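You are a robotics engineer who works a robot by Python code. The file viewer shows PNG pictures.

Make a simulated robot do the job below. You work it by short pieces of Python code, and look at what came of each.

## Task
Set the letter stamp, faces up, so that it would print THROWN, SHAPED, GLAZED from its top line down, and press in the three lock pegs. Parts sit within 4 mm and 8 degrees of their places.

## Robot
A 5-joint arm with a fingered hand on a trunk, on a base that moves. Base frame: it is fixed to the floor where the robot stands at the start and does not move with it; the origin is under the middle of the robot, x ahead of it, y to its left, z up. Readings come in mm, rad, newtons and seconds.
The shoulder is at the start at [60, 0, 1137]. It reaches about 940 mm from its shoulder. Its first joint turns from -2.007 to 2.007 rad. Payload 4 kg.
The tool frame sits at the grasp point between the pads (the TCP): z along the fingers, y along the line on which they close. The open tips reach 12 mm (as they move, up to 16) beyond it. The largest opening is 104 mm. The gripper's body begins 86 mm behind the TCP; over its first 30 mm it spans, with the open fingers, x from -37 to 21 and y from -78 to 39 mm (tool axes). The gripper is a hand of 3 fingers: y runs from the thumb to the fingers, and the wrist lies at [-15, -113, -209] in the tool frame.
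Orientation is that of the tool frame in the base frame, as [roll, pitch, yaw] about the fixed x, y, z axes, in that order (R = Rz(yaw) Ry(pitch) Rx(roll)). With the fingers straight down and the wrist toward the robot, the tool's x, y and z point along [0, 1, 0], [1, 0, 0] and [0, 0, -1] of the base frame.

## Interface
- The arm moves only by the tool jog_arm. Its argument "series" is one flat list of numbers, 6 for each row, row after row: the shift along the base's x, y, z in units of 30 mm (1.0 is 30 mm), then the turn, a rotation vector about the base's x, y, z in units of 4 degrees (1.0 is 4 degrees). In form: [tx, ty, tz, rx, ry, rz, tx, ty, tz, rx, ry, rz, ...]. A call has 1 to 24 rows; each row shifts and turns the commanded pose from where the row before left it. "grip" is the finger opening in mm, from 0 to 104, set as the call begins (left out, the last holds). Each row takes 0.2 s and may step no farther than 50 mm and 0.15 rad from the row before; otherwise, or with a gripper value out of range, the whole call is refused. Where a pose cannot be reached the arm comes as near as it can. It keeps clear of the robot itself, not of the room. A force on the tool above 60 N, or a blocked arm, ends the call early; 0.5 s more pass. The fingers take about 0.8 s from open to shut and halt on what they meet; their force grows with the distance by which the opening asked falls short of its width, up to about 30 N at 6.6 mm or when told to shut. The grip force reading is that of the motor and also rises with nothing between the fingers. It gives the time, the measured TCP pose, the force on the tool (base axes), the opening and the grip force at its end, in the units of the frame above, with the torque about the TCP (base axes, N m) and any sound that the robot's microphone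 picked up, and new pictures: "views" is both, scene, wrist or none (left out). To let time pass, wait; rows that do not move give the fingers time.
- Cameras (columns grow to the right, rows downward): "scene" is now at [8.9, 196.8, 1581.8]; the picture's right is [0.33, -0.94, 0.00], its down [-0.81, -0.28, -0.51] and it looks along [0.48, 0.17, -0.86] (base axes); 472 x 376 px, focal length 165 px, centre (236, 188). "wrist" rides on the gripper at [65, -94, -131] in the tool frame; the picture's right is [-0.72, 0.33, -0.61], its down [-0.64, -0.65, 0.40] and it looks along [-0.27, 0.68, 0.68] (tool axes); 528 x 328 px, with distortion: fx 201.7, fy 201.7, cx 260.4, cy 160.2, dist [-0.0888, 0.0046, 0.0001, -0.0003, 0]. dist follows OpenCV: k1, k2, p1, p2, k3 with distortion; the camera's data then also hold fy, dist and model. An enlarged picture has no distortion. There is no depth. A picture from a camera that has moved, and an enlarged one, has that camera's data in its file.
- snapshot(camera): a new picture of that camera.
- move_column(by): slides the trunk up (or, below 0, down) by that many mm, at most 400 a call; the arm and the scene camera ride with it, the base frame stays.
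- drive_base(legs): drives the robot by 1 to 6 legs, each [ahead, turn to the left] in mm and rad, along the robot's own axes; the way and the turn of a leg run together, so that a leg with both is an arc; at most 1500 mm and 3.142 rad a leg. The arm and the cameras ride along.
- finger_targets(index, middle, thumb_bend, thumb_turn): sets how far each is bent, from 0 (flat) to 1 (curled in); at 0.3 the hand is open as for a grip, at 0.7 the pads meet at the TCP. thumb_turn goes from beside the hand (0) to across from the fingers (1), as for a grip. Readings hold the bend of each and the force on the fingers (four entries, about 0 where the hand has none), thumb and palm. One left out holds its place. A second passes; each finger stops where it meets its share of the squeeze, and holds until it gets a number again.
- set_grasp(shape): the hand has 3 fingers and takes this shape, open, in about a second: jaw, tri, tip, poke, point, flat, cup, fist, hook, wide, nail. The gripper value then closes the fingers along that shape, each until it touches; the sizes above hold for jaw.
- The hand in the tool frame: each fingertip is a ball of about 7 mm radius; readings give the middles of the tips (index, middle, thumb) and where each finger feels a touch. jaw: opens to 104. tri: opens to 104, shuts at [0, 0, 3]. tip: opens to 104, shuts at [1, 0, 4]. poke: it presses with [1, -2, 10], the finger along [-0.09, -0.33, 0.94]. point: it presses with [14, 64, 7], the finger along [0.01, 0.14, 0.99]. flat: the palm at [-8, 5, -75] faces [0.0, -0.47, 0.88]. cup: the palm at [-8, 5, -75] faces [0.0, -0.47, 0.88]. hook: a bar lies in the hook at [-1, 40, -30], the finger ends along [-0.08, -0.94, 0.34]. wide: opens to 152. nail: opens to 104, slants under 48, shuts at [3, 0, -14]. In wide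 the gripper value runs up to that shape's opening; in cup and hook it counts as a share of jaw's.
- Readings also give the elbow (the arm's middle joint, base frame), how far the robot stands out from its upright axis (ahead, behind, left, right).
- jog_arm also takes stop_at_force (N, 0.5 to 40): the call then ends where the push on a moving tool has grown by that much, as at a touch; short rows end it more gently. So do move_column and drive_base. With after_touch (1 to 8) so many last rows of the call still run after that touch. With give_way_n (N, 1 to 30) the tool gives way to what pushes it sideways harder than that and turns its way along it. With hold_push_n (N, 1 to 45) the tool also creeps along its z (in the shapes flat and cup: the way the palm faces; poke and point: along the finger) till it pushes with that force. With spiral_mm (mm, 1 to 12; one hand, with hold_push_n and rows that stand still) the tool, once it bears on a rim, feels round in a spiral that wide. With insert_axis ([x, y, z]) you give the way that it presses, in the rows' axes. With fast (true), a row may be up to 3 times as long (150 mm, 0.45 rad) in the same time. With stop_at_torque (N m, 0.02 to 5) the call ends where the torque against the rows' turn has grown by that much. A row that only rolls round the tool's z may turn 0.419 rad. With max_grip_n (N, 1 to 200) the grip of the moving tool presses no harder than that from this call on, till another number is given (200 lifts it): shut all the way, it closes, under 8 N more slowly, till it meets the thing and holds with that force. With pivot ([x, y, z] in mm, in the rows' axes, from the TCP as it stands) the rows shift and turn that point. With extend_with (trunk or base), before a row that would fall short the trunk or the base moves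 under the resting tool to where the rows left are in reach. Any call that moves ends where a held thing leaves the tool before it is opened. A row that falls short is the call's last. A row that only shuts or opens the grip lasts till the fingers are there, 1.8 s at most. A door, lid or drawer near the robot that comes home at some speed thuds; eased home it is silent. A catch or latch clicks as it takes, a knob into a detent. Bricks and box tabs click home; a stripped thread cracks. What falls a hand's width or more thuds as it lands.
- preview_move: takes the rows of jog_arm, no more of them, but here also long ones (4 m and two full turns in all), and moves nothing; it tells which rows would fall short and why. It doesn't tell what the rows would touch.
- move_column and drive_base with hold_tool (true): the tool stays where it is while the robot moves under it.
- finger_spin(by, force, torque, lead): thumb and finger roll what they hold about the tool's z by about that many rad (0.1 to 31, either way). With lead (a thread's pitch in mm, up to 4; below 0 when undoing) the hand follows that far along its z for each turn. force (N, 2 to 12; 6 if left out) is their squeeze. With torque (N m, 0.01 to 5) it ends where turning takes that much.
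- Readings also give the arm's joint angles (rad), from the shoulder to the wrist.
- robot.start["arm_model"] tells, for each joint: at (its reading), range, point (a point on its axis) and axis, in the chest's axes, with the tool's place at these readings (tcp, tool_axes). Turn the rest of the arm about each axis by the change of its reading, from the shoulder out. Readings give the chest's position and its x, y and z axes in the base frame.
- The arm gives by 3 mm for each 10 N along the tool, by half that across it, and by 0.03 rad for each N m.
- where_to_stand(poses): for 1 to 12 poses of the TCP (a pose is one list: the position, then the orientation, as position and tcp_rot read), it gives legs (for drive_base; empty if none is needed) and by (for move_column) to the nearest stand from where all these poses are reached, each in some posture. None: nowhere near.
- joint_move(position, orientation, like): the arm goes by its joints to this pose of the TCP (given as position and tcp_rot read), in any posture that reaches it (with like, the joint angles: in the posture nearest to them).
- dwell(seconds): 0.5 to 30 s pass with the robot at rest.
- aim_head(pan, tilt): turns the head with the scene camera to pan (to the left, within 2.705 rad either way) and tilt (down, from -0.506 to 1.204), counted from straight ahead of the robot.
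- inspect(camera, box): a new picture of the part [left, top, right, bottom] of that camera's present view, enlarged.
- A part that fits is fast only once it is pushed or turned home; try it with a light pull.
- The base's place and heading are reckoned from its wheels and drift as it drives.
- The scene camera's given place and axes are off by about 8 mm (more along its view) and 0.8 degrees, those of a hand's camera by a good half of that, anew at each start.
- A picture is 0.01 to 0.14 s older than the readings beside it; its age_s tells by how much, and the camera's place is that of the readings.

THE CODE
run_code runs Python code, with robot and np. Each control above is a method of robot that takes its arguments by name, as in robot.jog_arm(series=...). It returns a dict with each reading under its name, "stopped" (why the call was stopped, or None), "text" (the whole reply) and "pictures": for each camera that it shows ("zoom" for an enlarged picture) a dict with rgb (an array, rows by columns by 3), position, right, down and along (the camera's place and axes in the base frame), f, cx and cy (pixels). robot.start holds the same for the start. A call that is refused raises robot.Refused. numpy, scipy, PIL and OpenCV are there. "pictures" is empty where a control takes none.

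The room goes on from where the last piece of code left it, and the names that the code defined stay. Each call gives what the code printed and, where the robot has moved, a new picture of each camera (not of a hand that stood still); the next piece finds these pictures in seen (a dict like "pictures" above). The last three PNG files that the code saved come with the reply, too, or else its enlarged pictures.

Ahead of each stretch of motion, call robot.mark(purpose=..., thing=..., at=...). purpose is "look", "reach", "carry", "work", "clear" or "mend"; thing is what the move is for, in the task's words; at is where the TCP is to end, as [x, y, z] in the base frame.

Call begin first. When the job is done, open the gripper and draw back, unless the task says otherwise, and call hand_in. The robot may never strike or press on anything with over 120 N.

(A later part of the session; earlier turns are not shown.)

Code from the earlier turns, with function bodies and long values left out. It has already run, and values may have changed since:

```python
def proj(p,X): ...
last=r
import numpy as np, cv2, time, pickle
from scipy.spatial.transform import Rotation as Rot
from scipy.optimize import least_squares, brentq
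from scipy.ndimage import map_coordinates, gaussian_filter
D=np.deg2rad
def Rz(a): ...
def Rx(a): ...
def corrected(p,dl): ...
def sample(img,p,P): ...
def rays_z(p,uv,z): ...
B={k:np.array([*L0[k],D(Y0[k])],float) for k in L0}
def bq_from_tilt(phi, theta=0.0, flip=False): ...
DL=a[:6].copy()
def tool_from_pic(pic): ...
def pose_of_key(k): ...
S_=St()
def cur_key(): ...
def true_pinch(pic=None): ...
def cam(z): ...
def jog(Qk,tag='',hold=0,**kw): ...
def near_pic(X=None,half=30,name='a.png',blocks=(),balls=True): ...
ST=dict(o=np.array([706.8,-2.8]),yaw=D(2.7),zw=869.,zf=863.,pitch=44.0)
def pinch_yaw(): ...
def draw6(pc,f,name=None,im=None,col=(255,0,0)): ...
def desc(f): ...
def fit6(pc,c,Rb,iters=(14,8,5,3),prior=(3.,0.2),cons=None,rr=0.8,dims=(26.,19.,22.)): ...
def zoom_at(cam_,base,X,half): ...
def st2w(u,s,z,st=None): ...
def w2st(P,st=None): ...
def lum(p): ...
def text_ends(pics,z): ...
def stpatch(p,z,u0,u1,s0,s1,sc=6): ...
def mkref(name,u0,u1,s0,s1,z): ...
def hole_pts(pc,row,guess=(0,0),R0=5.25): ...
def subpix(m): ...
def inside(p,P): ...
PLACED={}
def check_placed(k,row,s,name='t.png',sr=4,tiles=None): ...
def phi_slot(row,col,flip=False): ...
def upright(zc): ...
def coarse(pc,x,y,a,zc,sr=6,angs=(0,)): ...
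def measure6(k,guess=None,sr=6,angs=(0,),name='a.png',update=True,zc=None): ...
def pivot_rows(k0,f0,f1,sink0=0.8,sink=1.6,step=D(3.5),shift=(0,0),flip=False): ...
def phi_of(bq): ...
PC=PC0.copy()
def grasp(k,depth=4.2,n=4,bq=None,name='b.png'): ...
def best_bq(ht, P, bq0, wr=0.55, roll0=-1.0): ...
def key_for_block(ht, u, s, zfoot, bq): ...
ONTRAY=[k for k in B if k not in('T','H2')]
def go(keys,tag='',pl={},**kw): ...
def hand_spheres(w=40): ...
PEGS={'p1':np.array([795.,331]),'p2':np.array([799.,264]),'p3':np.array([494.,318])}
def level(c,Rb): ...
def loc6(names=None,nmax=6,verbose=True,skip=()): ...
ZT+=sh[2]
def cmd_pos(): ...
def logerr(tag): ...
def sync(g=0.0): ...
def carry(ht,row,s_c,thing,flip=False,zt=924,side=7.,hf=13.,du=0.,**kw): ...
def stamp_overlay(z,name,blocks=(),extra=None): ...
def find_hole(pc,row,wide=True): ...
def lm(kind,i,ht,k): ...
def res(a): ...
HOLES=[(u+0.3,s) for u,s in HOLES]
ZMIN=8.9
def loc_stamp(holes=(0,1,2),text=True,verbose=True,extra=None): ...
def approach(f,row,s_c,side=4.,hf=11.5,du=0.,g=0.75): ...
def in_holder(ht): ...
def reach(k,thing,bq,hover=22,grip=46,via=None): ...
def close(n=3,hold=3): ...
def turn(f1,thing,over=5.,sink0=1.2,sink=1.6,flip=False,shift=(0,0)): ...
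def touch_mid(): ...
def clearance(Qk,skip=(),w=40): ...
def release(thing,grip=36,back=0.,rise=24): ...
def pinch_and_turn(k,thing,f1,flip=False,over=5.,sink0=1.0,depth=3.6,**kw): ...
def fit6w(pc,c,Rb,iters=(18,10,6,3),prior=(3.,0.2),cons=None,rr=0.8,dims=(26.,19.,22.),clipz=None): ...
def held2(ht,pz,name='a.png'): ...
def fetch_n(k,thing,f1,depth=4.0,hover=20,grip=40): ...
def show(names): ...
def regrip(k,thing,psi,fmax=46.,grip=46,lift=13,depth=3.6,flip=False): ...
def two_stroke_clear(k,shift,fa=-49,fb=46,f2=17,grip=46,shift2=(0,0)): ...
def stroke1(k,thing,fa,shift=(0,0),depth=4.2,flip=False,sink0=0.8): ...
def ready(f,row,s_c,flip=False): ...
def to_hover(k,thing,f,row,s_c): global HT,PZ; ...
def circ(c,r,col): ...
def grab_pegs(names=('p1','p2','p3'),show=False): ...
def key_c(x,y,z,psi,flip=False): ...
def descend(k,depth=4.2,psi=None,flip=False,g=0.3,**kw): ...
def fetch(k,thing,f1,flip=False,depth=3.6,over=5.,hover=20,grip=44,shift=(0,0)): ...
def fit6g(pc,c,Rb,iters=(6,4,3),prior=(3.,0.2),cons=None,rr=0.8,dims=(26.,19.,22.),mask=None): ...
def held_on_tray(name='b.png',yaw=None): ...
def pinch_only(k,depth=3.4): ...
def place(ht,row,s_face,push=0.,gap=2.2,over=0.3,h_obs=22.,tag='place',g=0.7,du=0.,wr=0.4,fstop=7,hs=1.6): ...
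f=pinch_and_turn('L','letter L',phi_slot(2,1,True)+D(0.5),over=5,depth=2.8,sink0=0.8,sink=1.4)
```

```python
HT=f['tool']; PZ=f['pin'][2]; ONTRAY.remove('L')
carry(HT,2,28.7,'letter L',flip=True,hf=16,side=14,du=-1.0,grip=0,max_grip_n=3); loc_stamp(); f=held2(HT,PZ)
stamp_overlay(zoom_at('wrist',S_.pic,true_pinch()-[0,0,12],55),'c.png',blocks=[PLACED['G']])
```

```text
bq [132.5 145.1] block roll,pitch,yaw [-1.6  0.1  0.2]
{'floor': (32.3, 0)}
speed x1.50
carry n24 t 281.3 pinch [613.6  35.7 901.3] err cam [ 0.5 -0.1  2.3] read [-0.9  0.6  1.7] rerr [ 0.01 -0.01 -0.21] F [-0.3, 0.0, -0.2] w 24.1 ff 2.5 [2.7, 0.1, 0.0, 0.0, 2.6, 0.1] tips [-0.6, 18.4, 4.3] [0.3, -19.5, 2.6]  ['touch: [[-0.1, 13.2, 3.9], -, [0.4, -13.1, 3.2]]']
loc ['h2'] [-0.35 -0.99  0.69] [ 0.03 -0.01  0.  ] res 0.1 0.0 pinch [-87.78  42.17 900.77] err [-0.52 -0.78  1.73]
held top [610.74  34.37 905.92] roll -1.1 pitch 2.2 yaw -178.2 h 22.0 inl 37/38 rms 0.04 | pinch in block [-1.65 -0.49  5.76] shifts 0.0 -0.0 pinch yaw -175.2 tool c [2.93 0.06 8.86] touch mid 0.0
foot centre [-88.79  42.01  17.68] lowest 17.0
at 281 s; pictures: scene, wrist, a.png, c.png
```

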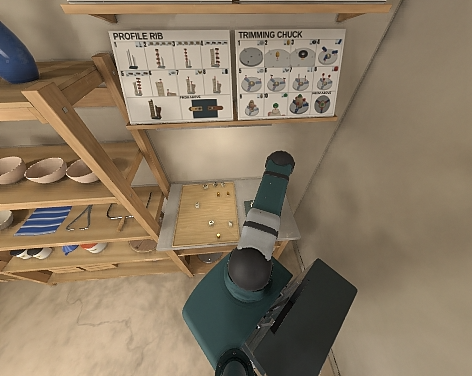

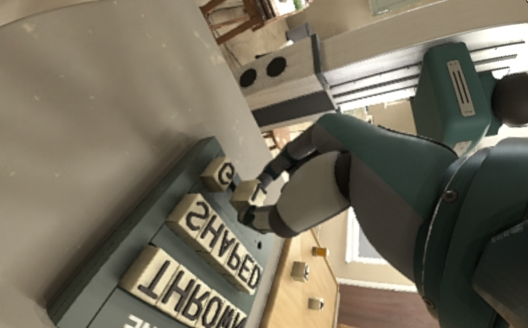

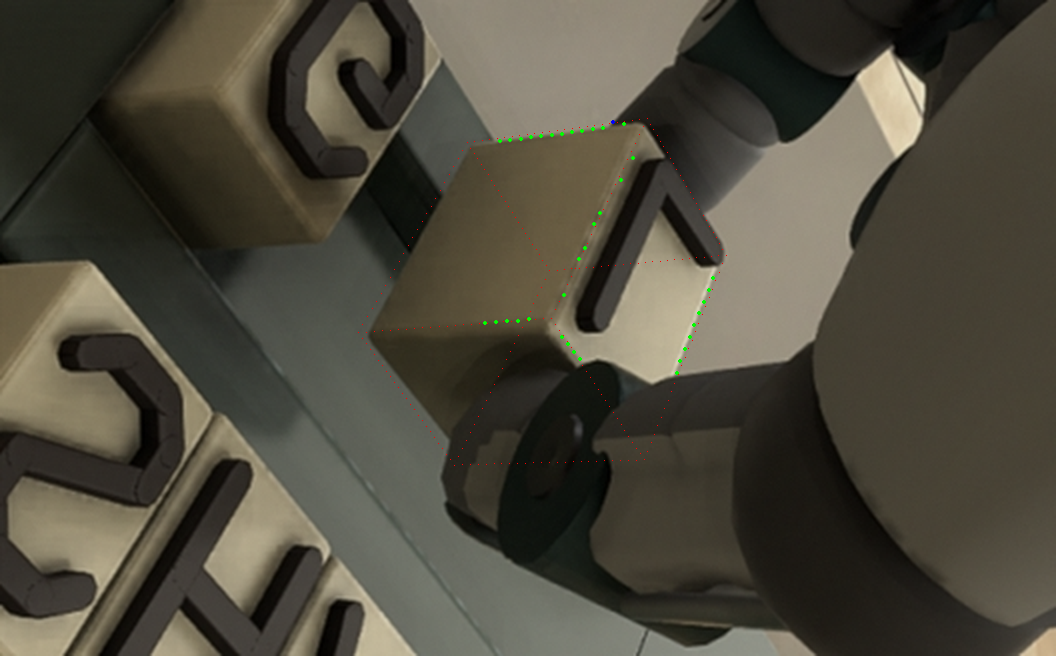

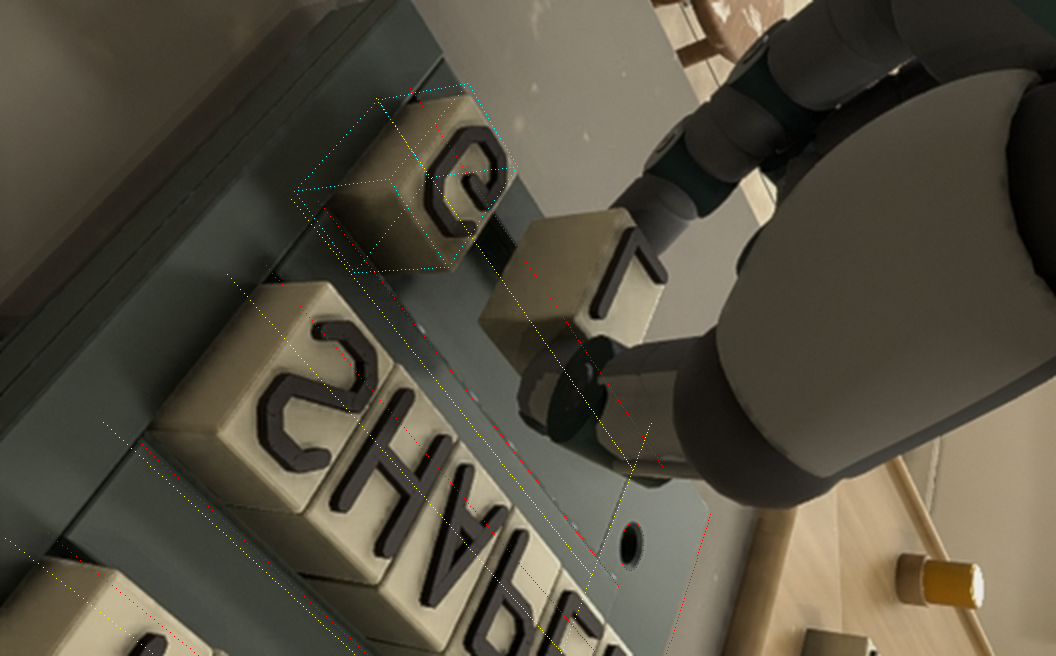

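```python
def line_prof(pc,A,Bq,nrm,hw=4.):
    d=np.arange(-hw,hw+.01,0.05); P=np.linspace(A,Bq,60)[:,None,:]+d[None,:,None]*np.array(nrm)
    uv=proj(pc,st2w(P[...,0],P[...,1],P[...,2])); L=pc['rgb'].astype(float).mean(2)
    return d,map_coordinates(L,[uv[...,1],uv[...,0]],order=1,mode='nearest').mean(0)
from scipy.ndimage import gaussian_filter1d
def seam_marks(row=2,verbose=True):
    out=[]; zw=ST['zw']; u0=-ST['pitch']*row
    segs=[('seamA',(u0+17,0,zw),(u0+27,0,zw),(0,1,0),-1),('seamB',(u0+61,0,zw),(u0+71,0,zw),(0,1,0),-1),
          ('wall1',(u0+14.95,35,zw),(u0+14.95,60,zw),(1,0,0),1),('wall2',(u0+14.95,65,zw),(u0+14.95,100,zw),(1,0,0),1)]
    for nm,A,Bq,n,sg_ in segs:
        M=(np.array(A)+Bq)/2; z=zoom_at('wrist',S_.pic,st2w(*M),22)
        if z is None: continue
        pc=cam(z); d,v=line_prof(pc,A,Bq,n); r=sg_*(gaussian_filter1d(v,3)-gaussian_filter1d(v,14)); r[:8]=r[-8:]=0; i=r.argmax()
        if verbose: print(nm,'offset %.2f'%d[i],'strength %.1f'%r[i])
        out.append((nm,z,proj(pc,st2w(*(M+d[i]*np.array(n)))),M,np.array(n),r[i]))
    return out
mk=seam_marks()
```

```text
seamA offset 1.55 strength 19.6
seamB offset 1.65 strength 29.2
wall1 offset 0.70 strength 3.9
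wall2 offset 0.65 strength 5.0
at 281 s; pictures: 1083_zoom.png, 1084_zoom.png, 1085_zoom.png
```

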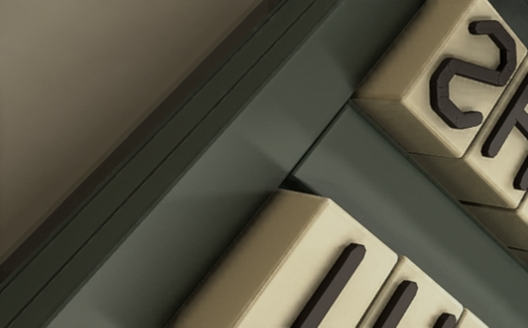

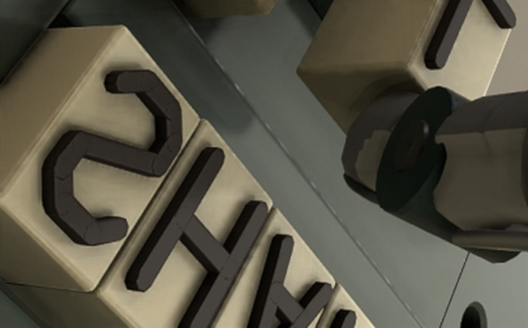

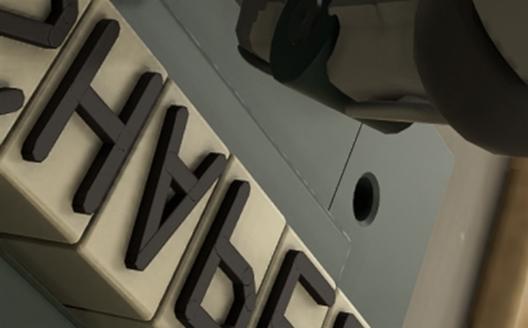

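```python
def loc_flip(row=2):
    loc_stamp(verbose=False); mk=[m for m in seam_marks(row,False) if m[5]>3]; pts=[]
    for r_ in range(3):
        X=st2w(*HOLES[r_],ST['zf']); z=zoom_at('wrist',S_.pic,X,16)
        if z is None: continue
        pc=cam(z)
        if not inside(pc,X+np.array([[8,8,0],[8,-8,0],[-8,8,0],[-8,-8,0]])): continue
        if sample(lum(pc),pc,X+np.array([[7.5,0,0],[-7.5,0,0],[0,7.5,0],[0,-7.5,0]])).min()<sample(lum(pc),pc,X+np.array([[1,0,0],[-1,0,0],[0,1,0],[0,-1,0]])).min()+15: continue
        best=find_hole(pc,r_)
        if best is not None and best[1]>=22: pts.append((z,proj(pc,st2w(*best[0][:2],ST['zf'])),X))
    def res(v):
        out=[v[:3]/[1.5,1.5,1.8],v[3:]/0.002]
        for z,uv,X in pts: out.append((rays_z(corrected(z,DL+v),uv[None],X[2])[0,:2]-X[:2])/0.25)
        for nm,z,uv,M,n,st in mk: out.append([(w2st(rays_z(corrected(z,DL+v),uv[None],M[2])[0])-M)@n/0.25])
        return np.concatenate(out)
    s=least_squares(res,S_.v,loss='soft_l1',x_scale=[1,1,1,.002,.002,.002]); S_.v=s.x
    print('loc',len(pts),[m[0] for m in mk],s.x[:3].round(2),np.degrees(s.x[3:]).round(2),'res',s.fun[6:].round(1),'pinch',w2st(true_pinch()).round(2),'err',(w2st(true_pinch())-w2st(S_.aim[:3])).round(2))
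loc_flip()
def held3(ht,pz,name='a.png'):
    p,R=tool_from_pic(corrected(S_.pic,S_.v)); tp=p+R@PC
    z=zoom_at('wrist',S_.pic,tp-[0,0,6],30); pc=cam(z); yc=touch_mid(); best=None
    for fn in (fit6,fit6w,fit6g):
        for dy,dr in ((yc-ht[0][1],0),(0,0.06),(0,-0.06)):
            try: f=fn(pc,p+R@(ht[0]+[0,dy,0]),R@ht[1]@Rx(dr),iters=(14,8,5,3))
            except Exception: continue
            if best is None or f['inl'].sum()>best['inl'].sum()+3: best=f
        if best is not None and best['inl'].sum()>62: break
    f=best
    if name: draw6(pc,f,name)
    d=f['c']-pc['position']; d/=np.linalg.norm(d); pin=f['R'].T@(tp-f['c'])
    t1=(pin[2]-pz)/(f['R'].T@d)[2]; t2=(yc-(R.T@(f['c']-p))[1])/(R.T@d)[1]; t=0.4*t1+0.45*t2
    f['c']=f['c']+t*d; f['C']=f['C']+t*d; f['tool']=(R.T@(f['c']-p),R.T@f['R']); f['pin']=f['R'].T@(tp-f['c'])
    print('held',desc(f),'| pinch in block',f['pin'].round(2),'shifts %.1f %.1f'%(t1,t2),'pinch yaw %.1f'%np.degrees(np.arctan2(R[1,1],R[0,1])),'tool c',f['tool'][0].round(2),'touch mid %.1f'%yc)
    in_holder(f['tool']); return f
f=held3(HT,PZ); print(HT[0], np.degrees(Rot.from_matrix(HT[1].T@f['tool'][1]).as_rotvec()))
stamp_overlay(zoom_at('wrist',S_.pic,true_pinch()-[0,0,12],55),'c.png',blocks=[(-88.3,9.6,0),(-44.15,9.6,0)])
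```

```text
loc 1 ['seamA', 'seamB', 'wall1', 'wall2'] [-0.14 -2.9  -1.69] [-0.04 -0.    0.04] res [-2.  -0.3  0.1  0.3  0.5  0.5] pinch [-87.23  39.76 902.43] err [ 0.02 -3.19  3.4 ]
held top [611.53  32.33 907.71] roll -0.6 pitch -0.3 yaw -174.8 h 22.0 inl 106/106 rms 0.10 | pinch in block [-1.75 -0.09  5.73] shifts -1.6 -2.3 pinch yaw -175.3 tool c [2.65 0.39 8.85] touch mid 0.0
foot centre [-89.06  39.77  19.45] lowest 19.3
[2.50060415 0.64355777 8.97925015] [-2.23917026 -0.18207687  0.6672027 ]
at 281 s; pictures: a.png, c.png
```

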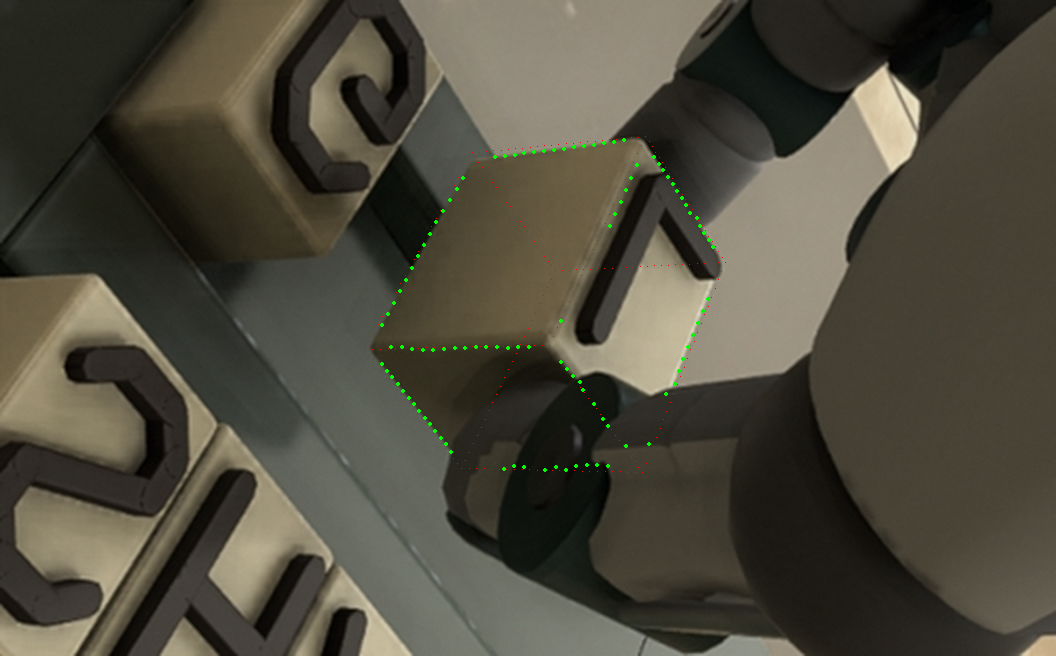

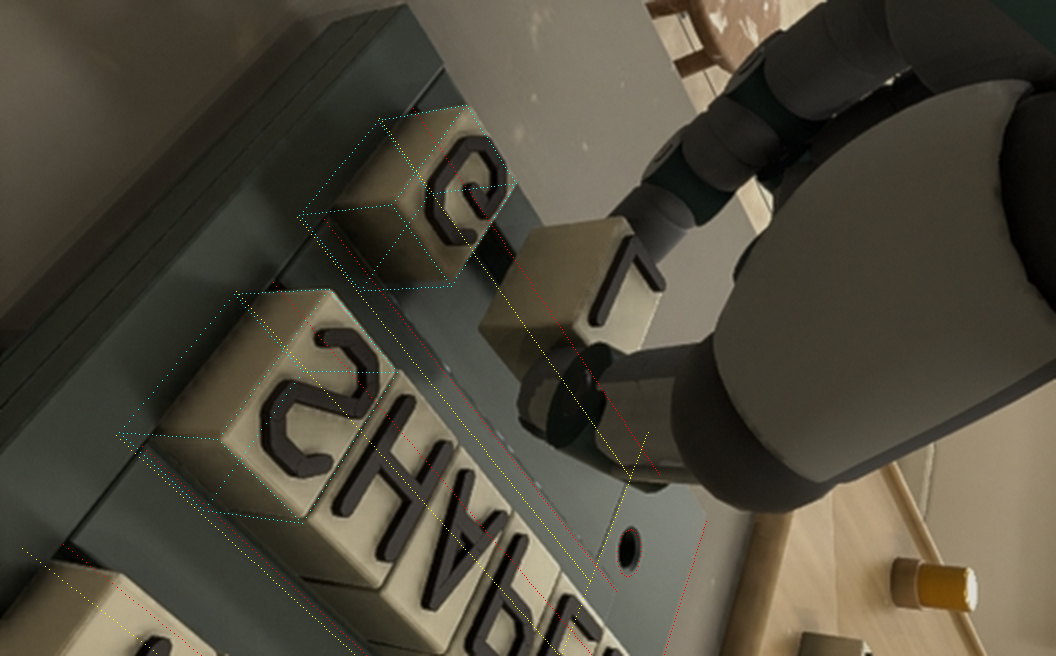

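```python
dR=Rot.from_matrix(HT[1].T@f['tool'][1]).as_rotvec()
ht=((HT[0]+f['tool'][0])/2,HT[1]@Rot.from_rotvec(dR*0.5).as_matrix())
approach(dict(tool=ht),2,28.7,side=4.5,hf=11.5,g=0.65,du=-0.2); loc_flip(); in_holder(ht); near_pic(half=35)
```

```text
block roll,pitch,yaw [-2.4  0.2  0.5]
approach n4 t 282.4 pinch [614.1  27.8 892.3] err cam [-0.1  1.1 -2.2] read [-0.5  1.7 -1.8] rerr [-0.25  0.23 -0.24] F [0.4, -0.2, 0.9] w 24.1 ff 2.3 [2.6, 0.0, 0.0, 0.1, 2.7, 0.0] tips [-0.6, 18.4, 4.3] [0.3, -19.5, 2.6]  ['touch: [[0.2, 12.9, 4.2], -, [-0.6, -13.3, 3.1]]']
loc 1 ['seamA', 'seamB', 'wall1', 'wall2'] [ 0.08 -2.37 -2.5 ] [-0.06  0.01  0.05] res [-2.4 -0.4  0.3  0.2  6.8 -0. ] pinch [-86.36  32.   894.05] err [ 0.2  -1.77 -0.45]
foot centre [-88.38  31.37  11.07] lowest 10.5
at 282 s; pictures: scene, wrist, a.png
```

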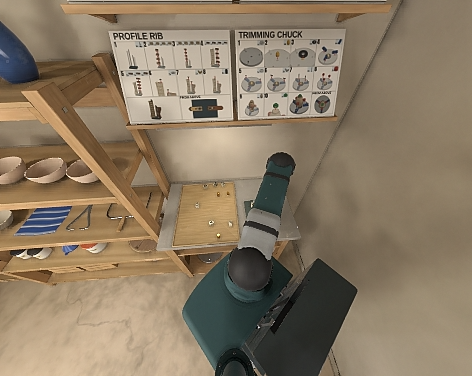

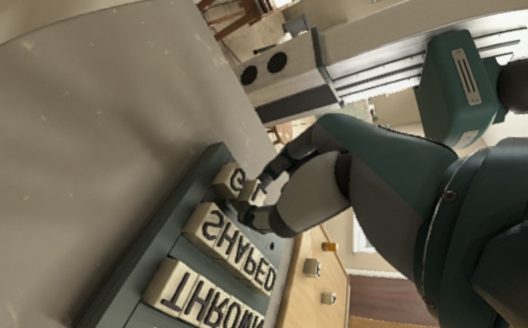

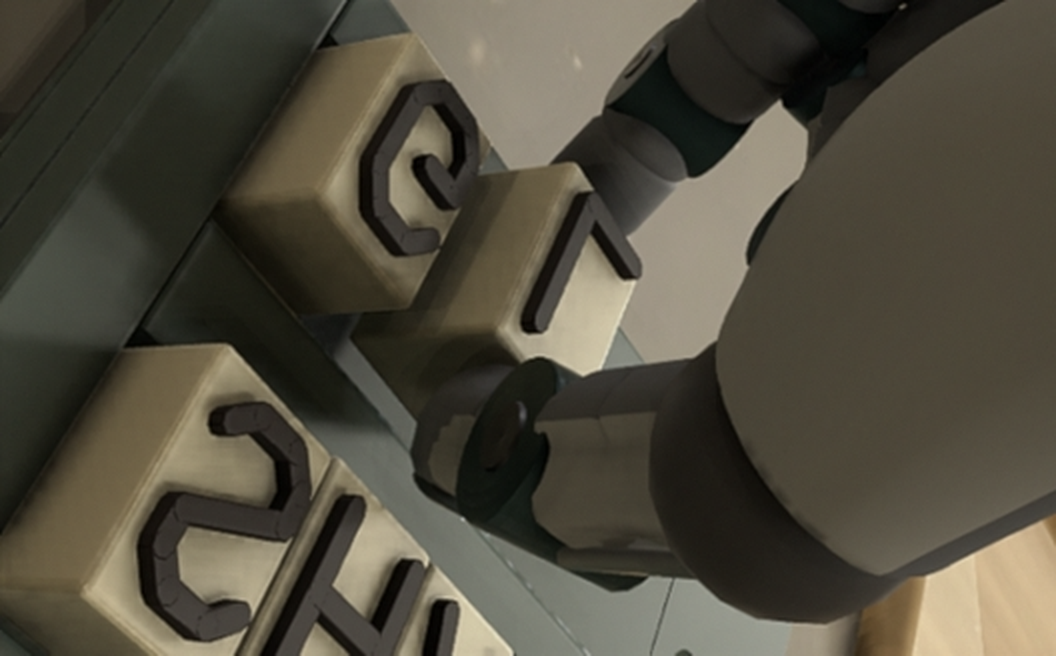

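```python
def place(ht,row,s_face,push=0.,gap=2.2,over=0.3,h_obs=22.,tag='place',g=0.7,du=0.,wr=0.4,fstop=7,hs=1.6,minlift=0.3):
    u=-ST['pitch']*row+du; sync(g); k0=cur_key()
    bq,an=best_bq(ht,k0[:3],S_.bq,wr=wr); print('block roll,pitch,yaw',an.round(1))
    lean=max(np.tan(D(an[0]))*h_obs,0)*0.6
    sc=s_face+9.5+lean
    def KB(ds,h): return key_for_block(ht,u,sc+ds,ST['zf']+abs(np.sin(D(an[0])))*7+h,bq)
    kf=KB(0,0); p,R=pose_of_key(kf); tz=[(p+R@np.array(last['fingertips'][i]))[2] for i in(0,2)]; zmin=ST['zw']+ZMIN+1.0
    lift=max(zmin-tz[0],zmin-tz[1],minlift); print('foot above floor at the end %.1f'%lift)
    h0=k0[2]-kf[2]; top=max(lift,hs); h1=min(h0-0.5,11.5); g0=gap+push
    Qk=[KB(g0+0.5,(h0+h1)/2),KB(g0+0.3,h1-0.5)] if h0>11.6 else [KB(g0+0.3,h1-0.3)]
    Qk+=[KB(g0,8.5),KB(g0,6.3),KB(g0-0.3,max(4,top+1.5))]
    n=max(int(np.ceil((g0+over)/2.4)),2)
    Qk+=[KB(g0-(g0+over)*(i+1)/n,top+0.4*(i==0)) for i in range(n)]+[KB(-over*0.6,lift)]
    return jog(Qk,tag,hold=1,stop_at_force=fstop)
place(ht,2,19.2,push=0.0,g=0.9,over=0.3,minlift=1.8,du=-0.15); loc_flip(); in_holder(ht); near_pic(half=35)
```

```text
block roll,pitch,yaw [-1.7  0.1  0.1]
foot above floor at the end 1.8
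place n8 t 284.2 pinch [614.2  25.2 883.3] err cam [-0.2  3.3 -1.8] read [-0.9  3.8 -1.4] rerr [-0.09  0.22  0.05] F [-0.6, -0.3, -0.4] w 24.2 ff 2.4 [2.7, 0.0, 0.0, 0.1, 2.9, 0.0] tips [-0.6, 18.4, 4.3] [0.3, -19.5, 2.6]  ['touch: [[-0.3, 13.5, 4.3], -, [-0.6, -12.6, 3.0]]']
loc 1 ['seamA', 'seamB', 'wall2'] [-0.39 -2.97 -3.26] [-0.02  0.01  0.01] res [-0.9 -0.3  0.2  0.3  0.9] pinch [-86.19  28.29 885.12] err [ 0.35 -0.62  0.1 ]
foot centre [-88.17  27.88   2.12] lowest 1.8
at 284 s; pictures: scene, wrist, a.png
```

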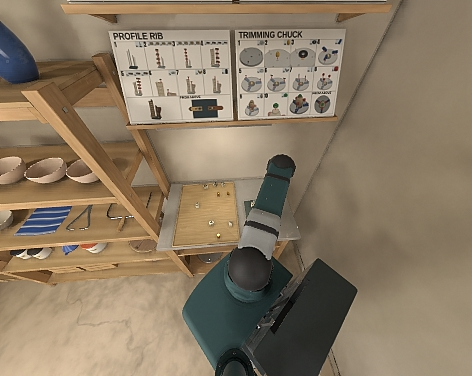

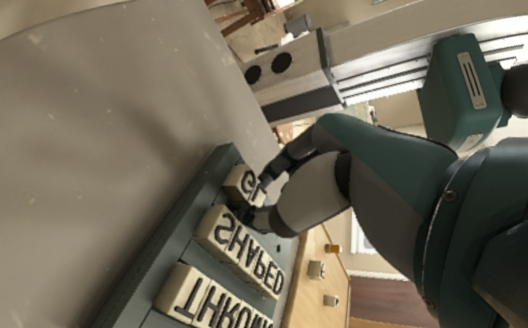

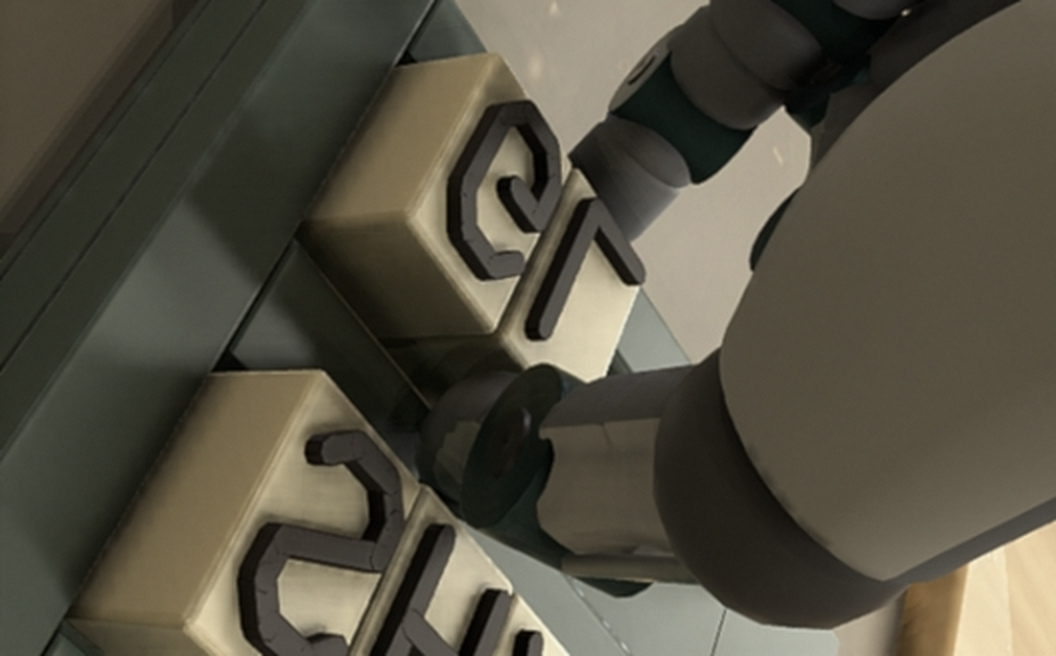

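```python
release('letter L',grip=28.5,back=0.9); loc_flip(); PLACED['L']=check_placed('L',2,28.7)
stamp_overlay(zoom_at('wrist',S_.pic,st2w(-66,35,885),55),'c.png',blocks=[(-88.3,28.7,0)])
grab_pegs(('p3',))
```

```text
release n6 t 285.9 pinch [613.   27.8 907.3] err cam [-0.1  0.4 -0.2] read [-0.2  1.2  0.8] rerr [-0.31  0.3  -0.51] F [-0.2, -0.3, -0.6] w 28.8 ff 0.1 [0.1, 0.1, 0.0, 0.0, 0.1, 0.1] tips [0.5, 20.8, 3.9] [-0.3, -21.9, 3.0]  []
loc 1 ['seamA', 'seamB', 'wall1', 'wall2'] [-0.35 -2.11 -2.83] [-0.04  0.    0.03] res [-1.6 -0.3  0.3  0.1  0.3  0.7] pinch [-86.97  31.85 908.79] err [ 0.63 -2.71  1.33]
L u -1.32 s 30.98 free z 1.3 roll 1.1 pitch -0.3 yaw -1.0 28
at 286 s; pictures: scene, wrist, t.png, c.png
```

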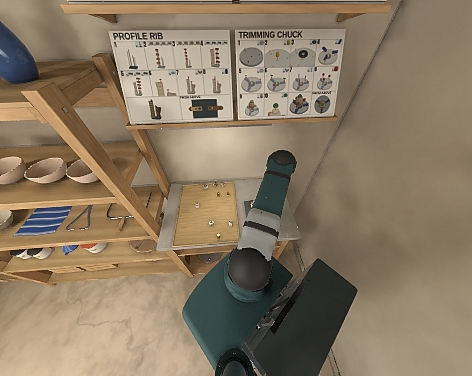

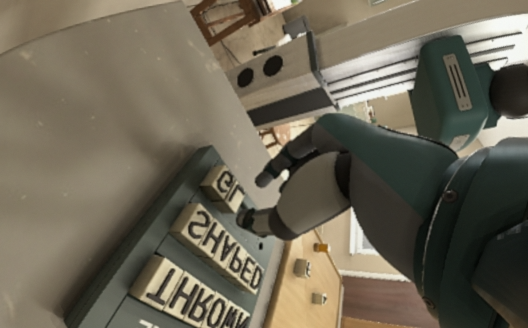

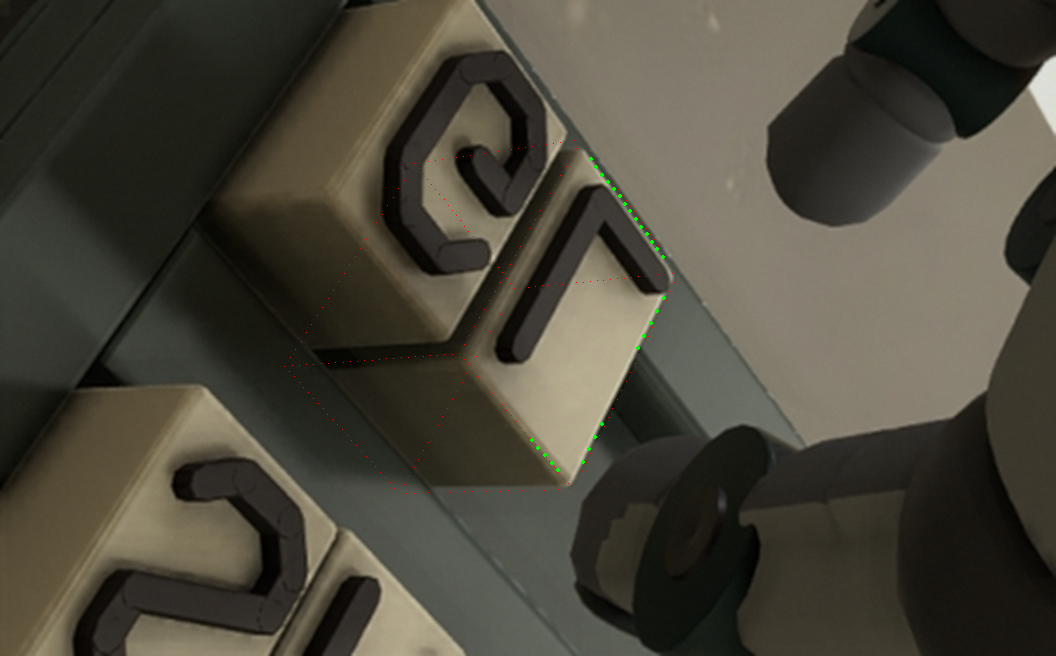

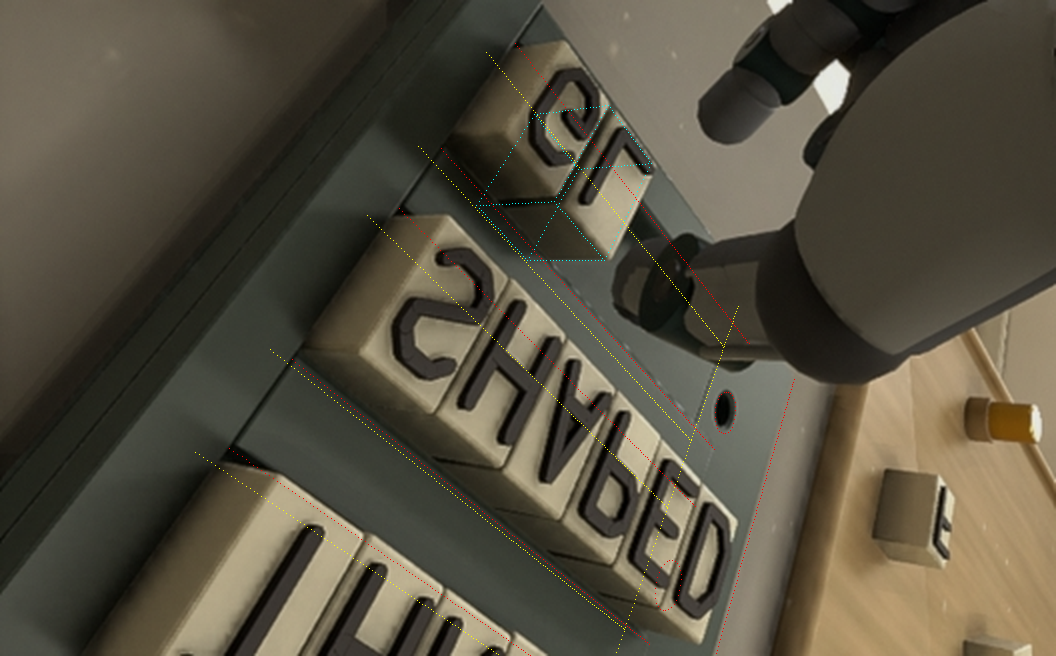

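```python
PLACED['L']=(-88.3,30.5,0); PLACED['G']=(-88.3,9.6,0)
for sh in ((0,0),(8,4),(5,10)):
    print(sh,two_stroke_clear('A2',sh,grip=44,f2=16))
x,y,a=B['A2']
for ph in (-49,0,30,46):
    p,R=pose_of_key(np.r_[x,y,876,bq_from_tilt(D(ph))]); print(ph,(p+R@[65,-94,-131]).round(0))
```

```text
(0, 0) ({'floor': (6.7, 0)}, {'floor': (9.3, 0)}, {'floor': (7.8, 0)})
(8, 4) ({'floor': (6.7, 0)}, {'floor': (9.3, 0)}, {'floor': (7.8, 0)})
(5, 10) ({'floor': (6.7, 0)}, {'floor': (9.3, 0)}, {'floor': (7.8, 0)})
-49 [ 468.  350. 1013.]
0 [ 467.  387. 1011.]
30 [425. 342. 960.]
46 [415. 318. 923.]
at 286 s; pictures: none, as the robot has not moved
```

```python
fetch_n('A2','letter A',D(-49))
```

```text
phi 3.0 -> -49.0 {'floor': (6.7, 0)} {'floor': (9.1, 0)}
{'floor': (33.1, 0)}
speed x1.26
to A2 n24 t 291.1 pinch [578.  363.6 898.5] err cam [ 0.4  0.2 -1.5] read [ 0.7  0.1 -1.2] rerr [ 0.22  0.01 -0.37] F [0.7, -0.3, -0.4] w 39.4 ff 0.0 [0.2, 0.0, 0.0, 0.1, 0.0, 0.0] tips [-0.3, 26.4, 3.4] [0.4, -27.9, 3.2]  []
no landmarks
A2 [576.89 362.87] yaw 118.1 moved [-0.7 -0.4] turned 0.6 inl 86/92 rms 0.10
down n4 t 292.2 pinch [576.7 362.5 877.4] err cam [-0.2 -0.4  1.4] read [-0.3 -0.8  0.1] rerr [ 0.12  0.12 -0.34] F [0.7, 0.3, -0.3] w 39.4 ff 0.1 [0.1, 0.0, 0.1, 0.0, 0.0, 0.1] tips [-0.3, 26.4, 3.4] [0.4, -27.9, 3.2]  []
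loc ['A2', 'C'] [-0.5  -0.13 -0.18] [ 0.   -0.02  0.  ] res [0.4 0.6] err [-0.6  -0.02  1.18]
at 292 s; pictures: scene, wrist, c.png, a.png
```

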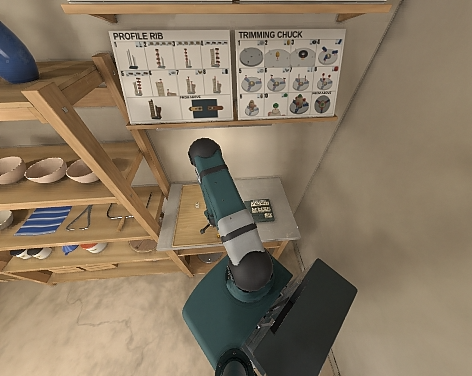

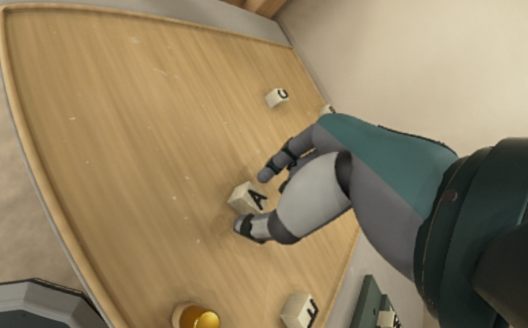

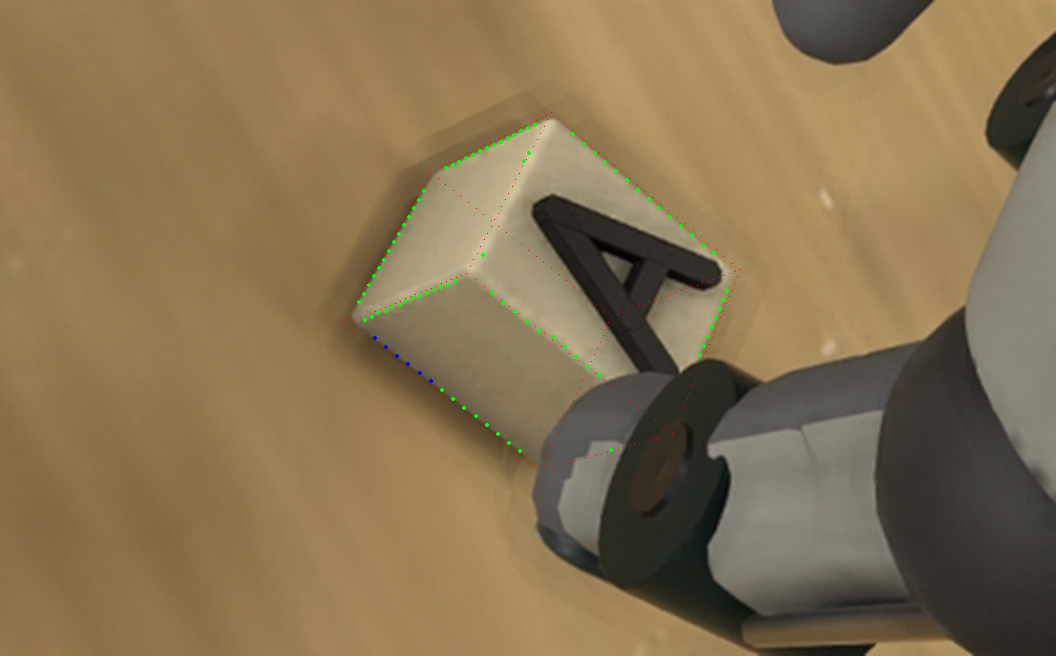

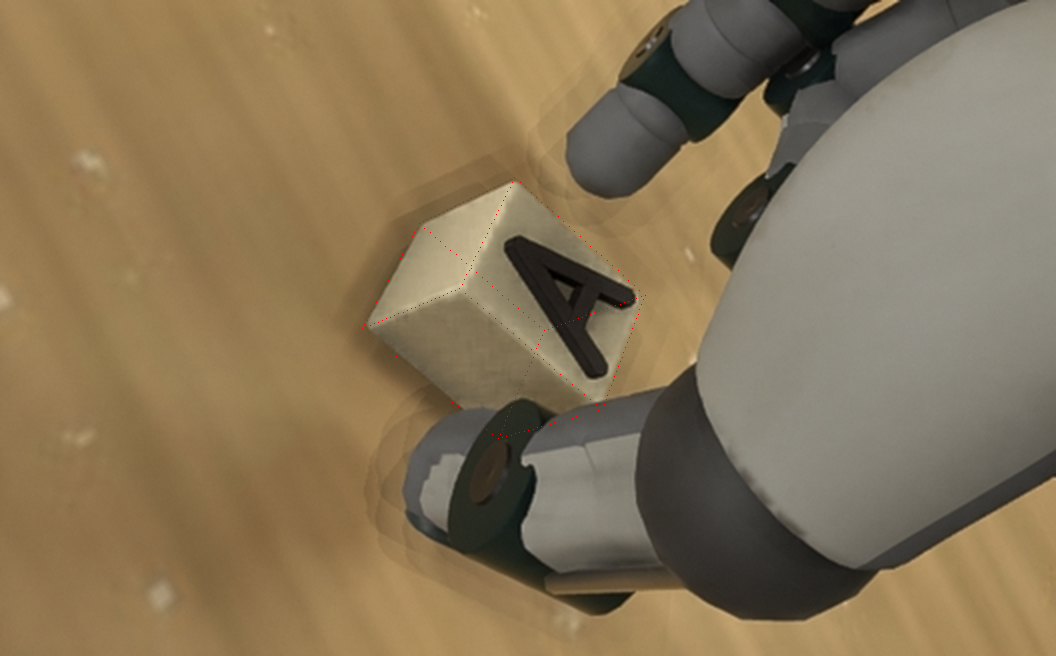

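```python
uv=proj(cam(S_.pic),[*PEGS['p3'],ZT+13]); print(uv); grab_pegs(('p3',))
assert np.linalg.norm(uv-[207,321])<14
f=stroke1('A2','letter A',-48,shift=(4,6))
assert f['inl'].sum()>40
regrip('A2','letter A',B['A2'][2],grip=44)
loc6(skip=['A2']); f=measure6('A2',angs=D(np.array([-4,0,4])),name='c.png'); print(true_pinch(),np.degrees(pinch_yaw()))
```

```text
[212.68096521 324.58660719]
off [-0.6 -0.   1.4]
close n4 t 293.5 pinch [576.9 362.1 875.8] err cam [-0.4 -0.7  0.5] read [-0.7 -0.3  1.1] rerr [ 0.04  0.07 -0.32] F [0.6, 1.1, 1.1] w 12.9 ff 2.5 [2.0, 0.1, 0.0, 0.0, 1.8, 0.0] tips [-0.3, 16.1, 5.0] [0.5, -14.7, 2.7]  ['mean force: [0.14, -0.04, 0.28]', 'touch: [[-0.6, 11.4, 5.4], -, [0.4, -8.5, 3.0]]']
pivot n13 t 296.7 pinch [581.3 369.2 874.4] err cam [0.1 0.5 1.1] read [-1.  -0.1  0.9] rerr [ 0.07 -0.08 -0.22] F [0.3, 1.0, 0.5] w 12.9 ff 1.5 [1.6, 0.1, 0.0, 0.0, 1.6, 0.1] tips [-0.3, 16.1, 5.0] [0.5, -14.7, 2.7]  ['touch: [[-0.3, 11.2, 4.3], -, [0.1, -7.5, 4.1]]']
loc ['C', 'D1'] [ 0.73 -0.17  0.31] [-0.07  0.1   0.05] res [1.  1.2] err [ 0.23 -0.47  0.74]
[581.4 368.2 874. ] pinch turned -52.7
A2 [583.76 368.55] yaw 70.6 moved [6.9 5.7] turned -47.4 inl 62/62 rms 0.07
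phi -48.0 -> 43.1, heading 70.6 for 70.6
22 {'floor': (9.9, 0), 'A2': (5.4, 4)}
regrip n22 t 301.6 pinch [584.2 368.9 877.4] err cam [0.5 0.3 1. ] read [ 2.  -0.5 -0.4] rerr [ 0.14 -0.05 -0.21] F [-1.1, 0.2, 0.0] w 44.8 ff 0.0 [0.0, 0.0, 0.0, 0.0, 0.1, 0.1] tips [0.4, 29.2, 4.8] [0.4, -29.4, 3.7]  []
no landmarks
A2 [589.35 370.9 ] yaw 78.4 moved [5.6 2.3] turned 7.8 inl 76/76 rms 0.08
[584.24367559 368.8816646  877.4043954 ] 70.79122246816226
at 302 s; pictures: scene, wrist, b.png, c.png
```

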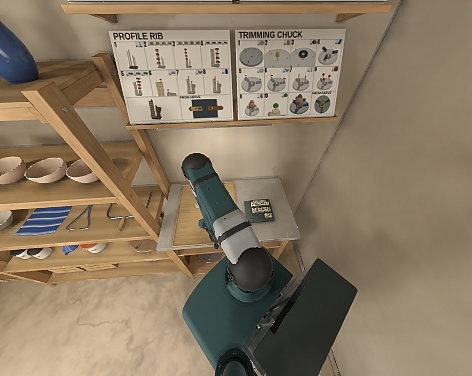

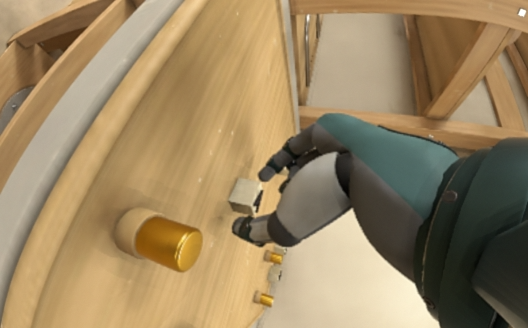

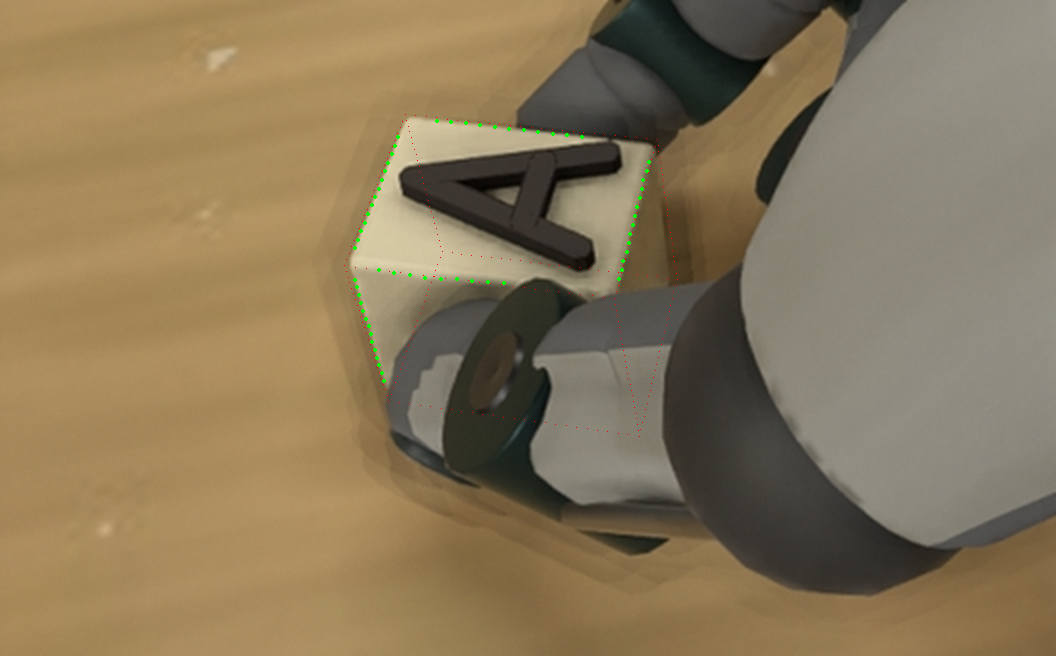

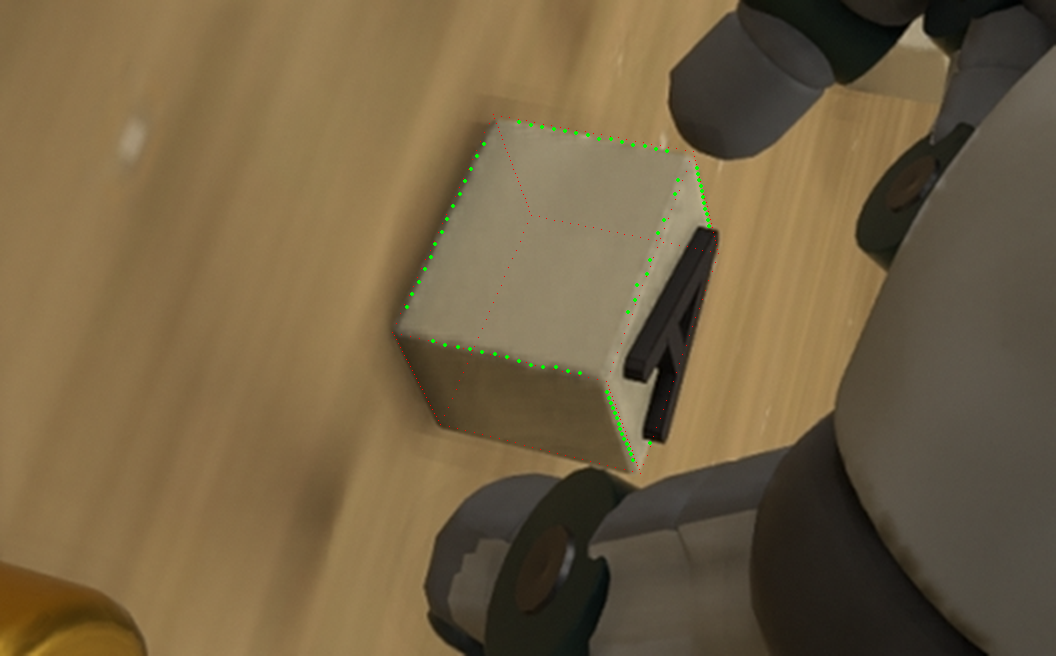

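```python
grab_pegs(('p3',))
k='A2'; x,y,a=B[k]; e=true_pinch()-[x-0.8,y+0.8,ZT-3.6]; print(e); sync(); k0=cur_key(); k1=k0.copy(); k1[:3]-=0.85*e; k1[3:]=bq_from_tilt(D(46))
jog([(k0+k1)/2,k1],'centre',hold=0)
loc6(skip=[k]); measure6(k,angs=D(np.array([-2,0,2])),name='c.png'); print(true_pinch(),np.degrees(pinch_yaw()))
```

```text
[-4.30820203 -2.82030239  1.01197261]
centre n2 t 302.5 pinch [587.9 371.8 876.8] err cam [0.9 1.4 0.7] read [ 0.5  0.8 -0.2] rerr [ 0.17  0.12 -0.18] F [0.3, -0.2, 0.6] w 44.8 ff 0.2 [0.0, 0.0, 0.0, 0.0, 0.1, 0.1] tips [0.4, 29.2, 4.8] [0.4, -29.4, 3.7]  []
no landmarks
A2 [591.12 371.09] yaw 79.2 moved [1.8 0.2] turned 0.8 inl 76/78 rms 0.09
[587.94314226 371.80476448 876.79651149] 72.4927542152868
at 303 s; pictures: scene, wrist, c.png
```

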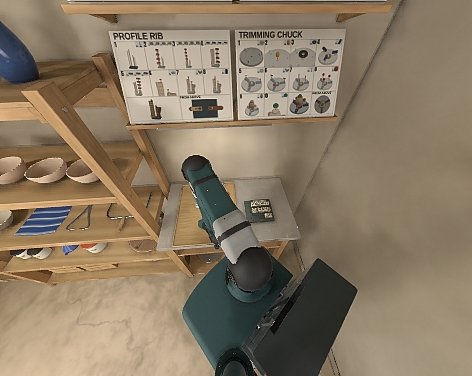

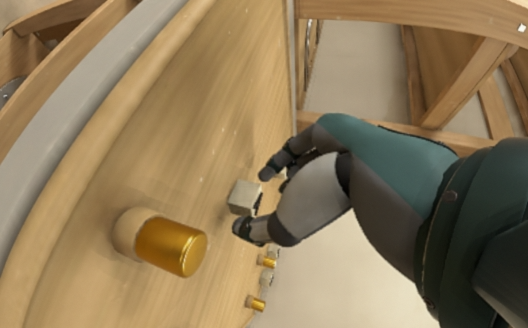

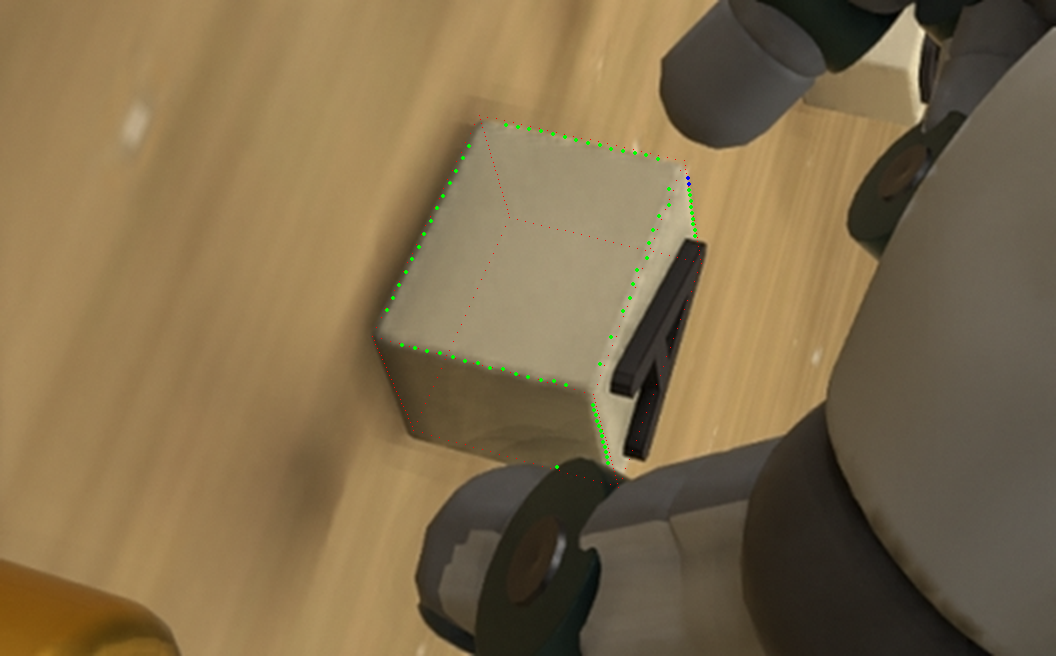

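```python
z=zoom_at('wrist',S_.pic,[*B['A2'][:2],ZT-11],28); pc=cam(z); ff=fit6(pc,np.r_[B['A2'][:2],ZT-11],Rz(B['A2'][2]),cons=level,prior=(8.,0.2)); print(ff['c'],desc(ff))
B['A2'][:2]=0.5*(ff['c'][:2]+B['A2'][:2]+[-0.8,0.8])
f=pinch_and_turn('A2','letter A',phi_slot(2,2)-D(5.5),over=6,depth=3.3); print(ready(f,2,47.8))
```

```text
[588.91663031 370.19839574 869.90769309] top [588.92 370.19 880.91] roll 0.0 pitch -0.0 yaw 77.9 h 22.0 inl 72/72 rms 0.05
off [-1.7  0.8  0.1]
close n4 t 303.8 pinch [587.5 370.5 874.9] err cam [-0.4  0.9 -1.1] read [-0.2  2.2  0.1] rerr [ 0.17  0.11 -0.14] F [-0.7, 0.4, 0.0] w 25.0 ff 2.9 [0.4, 0.0, 0.1, 0.0, 0.3, 0.0] tips [0.1, 17.0, 3.9] [-0.2, -23.2, 3.0]  ['mean force: [0.25, -0.03, -0.03]', 'touch: [[-1.7, 11.6, 4.1], -, [-0.1, -15.2, 2.1]]']
pivot n12 t 306.6 pinch [588.4 367.9 873.7] err cam [ 0.2 -2.7  0.6] read [-0.3 -1.4  0.5] rerr [ 0.14 -0.33 -0.27] F [0.2, -0.3, -0.2] w 21.8 ff 1.3 [1.3, 0.0, 0.1, 0.0, 1.3, 0.0] tips [0.0, 17.9, 3.7] [-0.3, -21.4, 2.9]  ['touch: [[-0.3, 11.9, 4.6], -, [1.2, -14.1, 1.9]]']
no landmarks
on tray top [587.83 369.12 880.43] roll 1.8 pitch -0.1 yaw 47.1 h 22.0 inl 77/79 rms 0.06 | pinch in block [-0.57 -1.47  4.32] shifts -2.4 -3.3 pinch yaw 41.8 tool c [ 2.98 -1.    7.39] tips mid y -1.8
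at slot roll,pitch,yaw [ 0.3 -0.2  0.3]
False
at 307 s; pictures: scene, wrist, b.png
```

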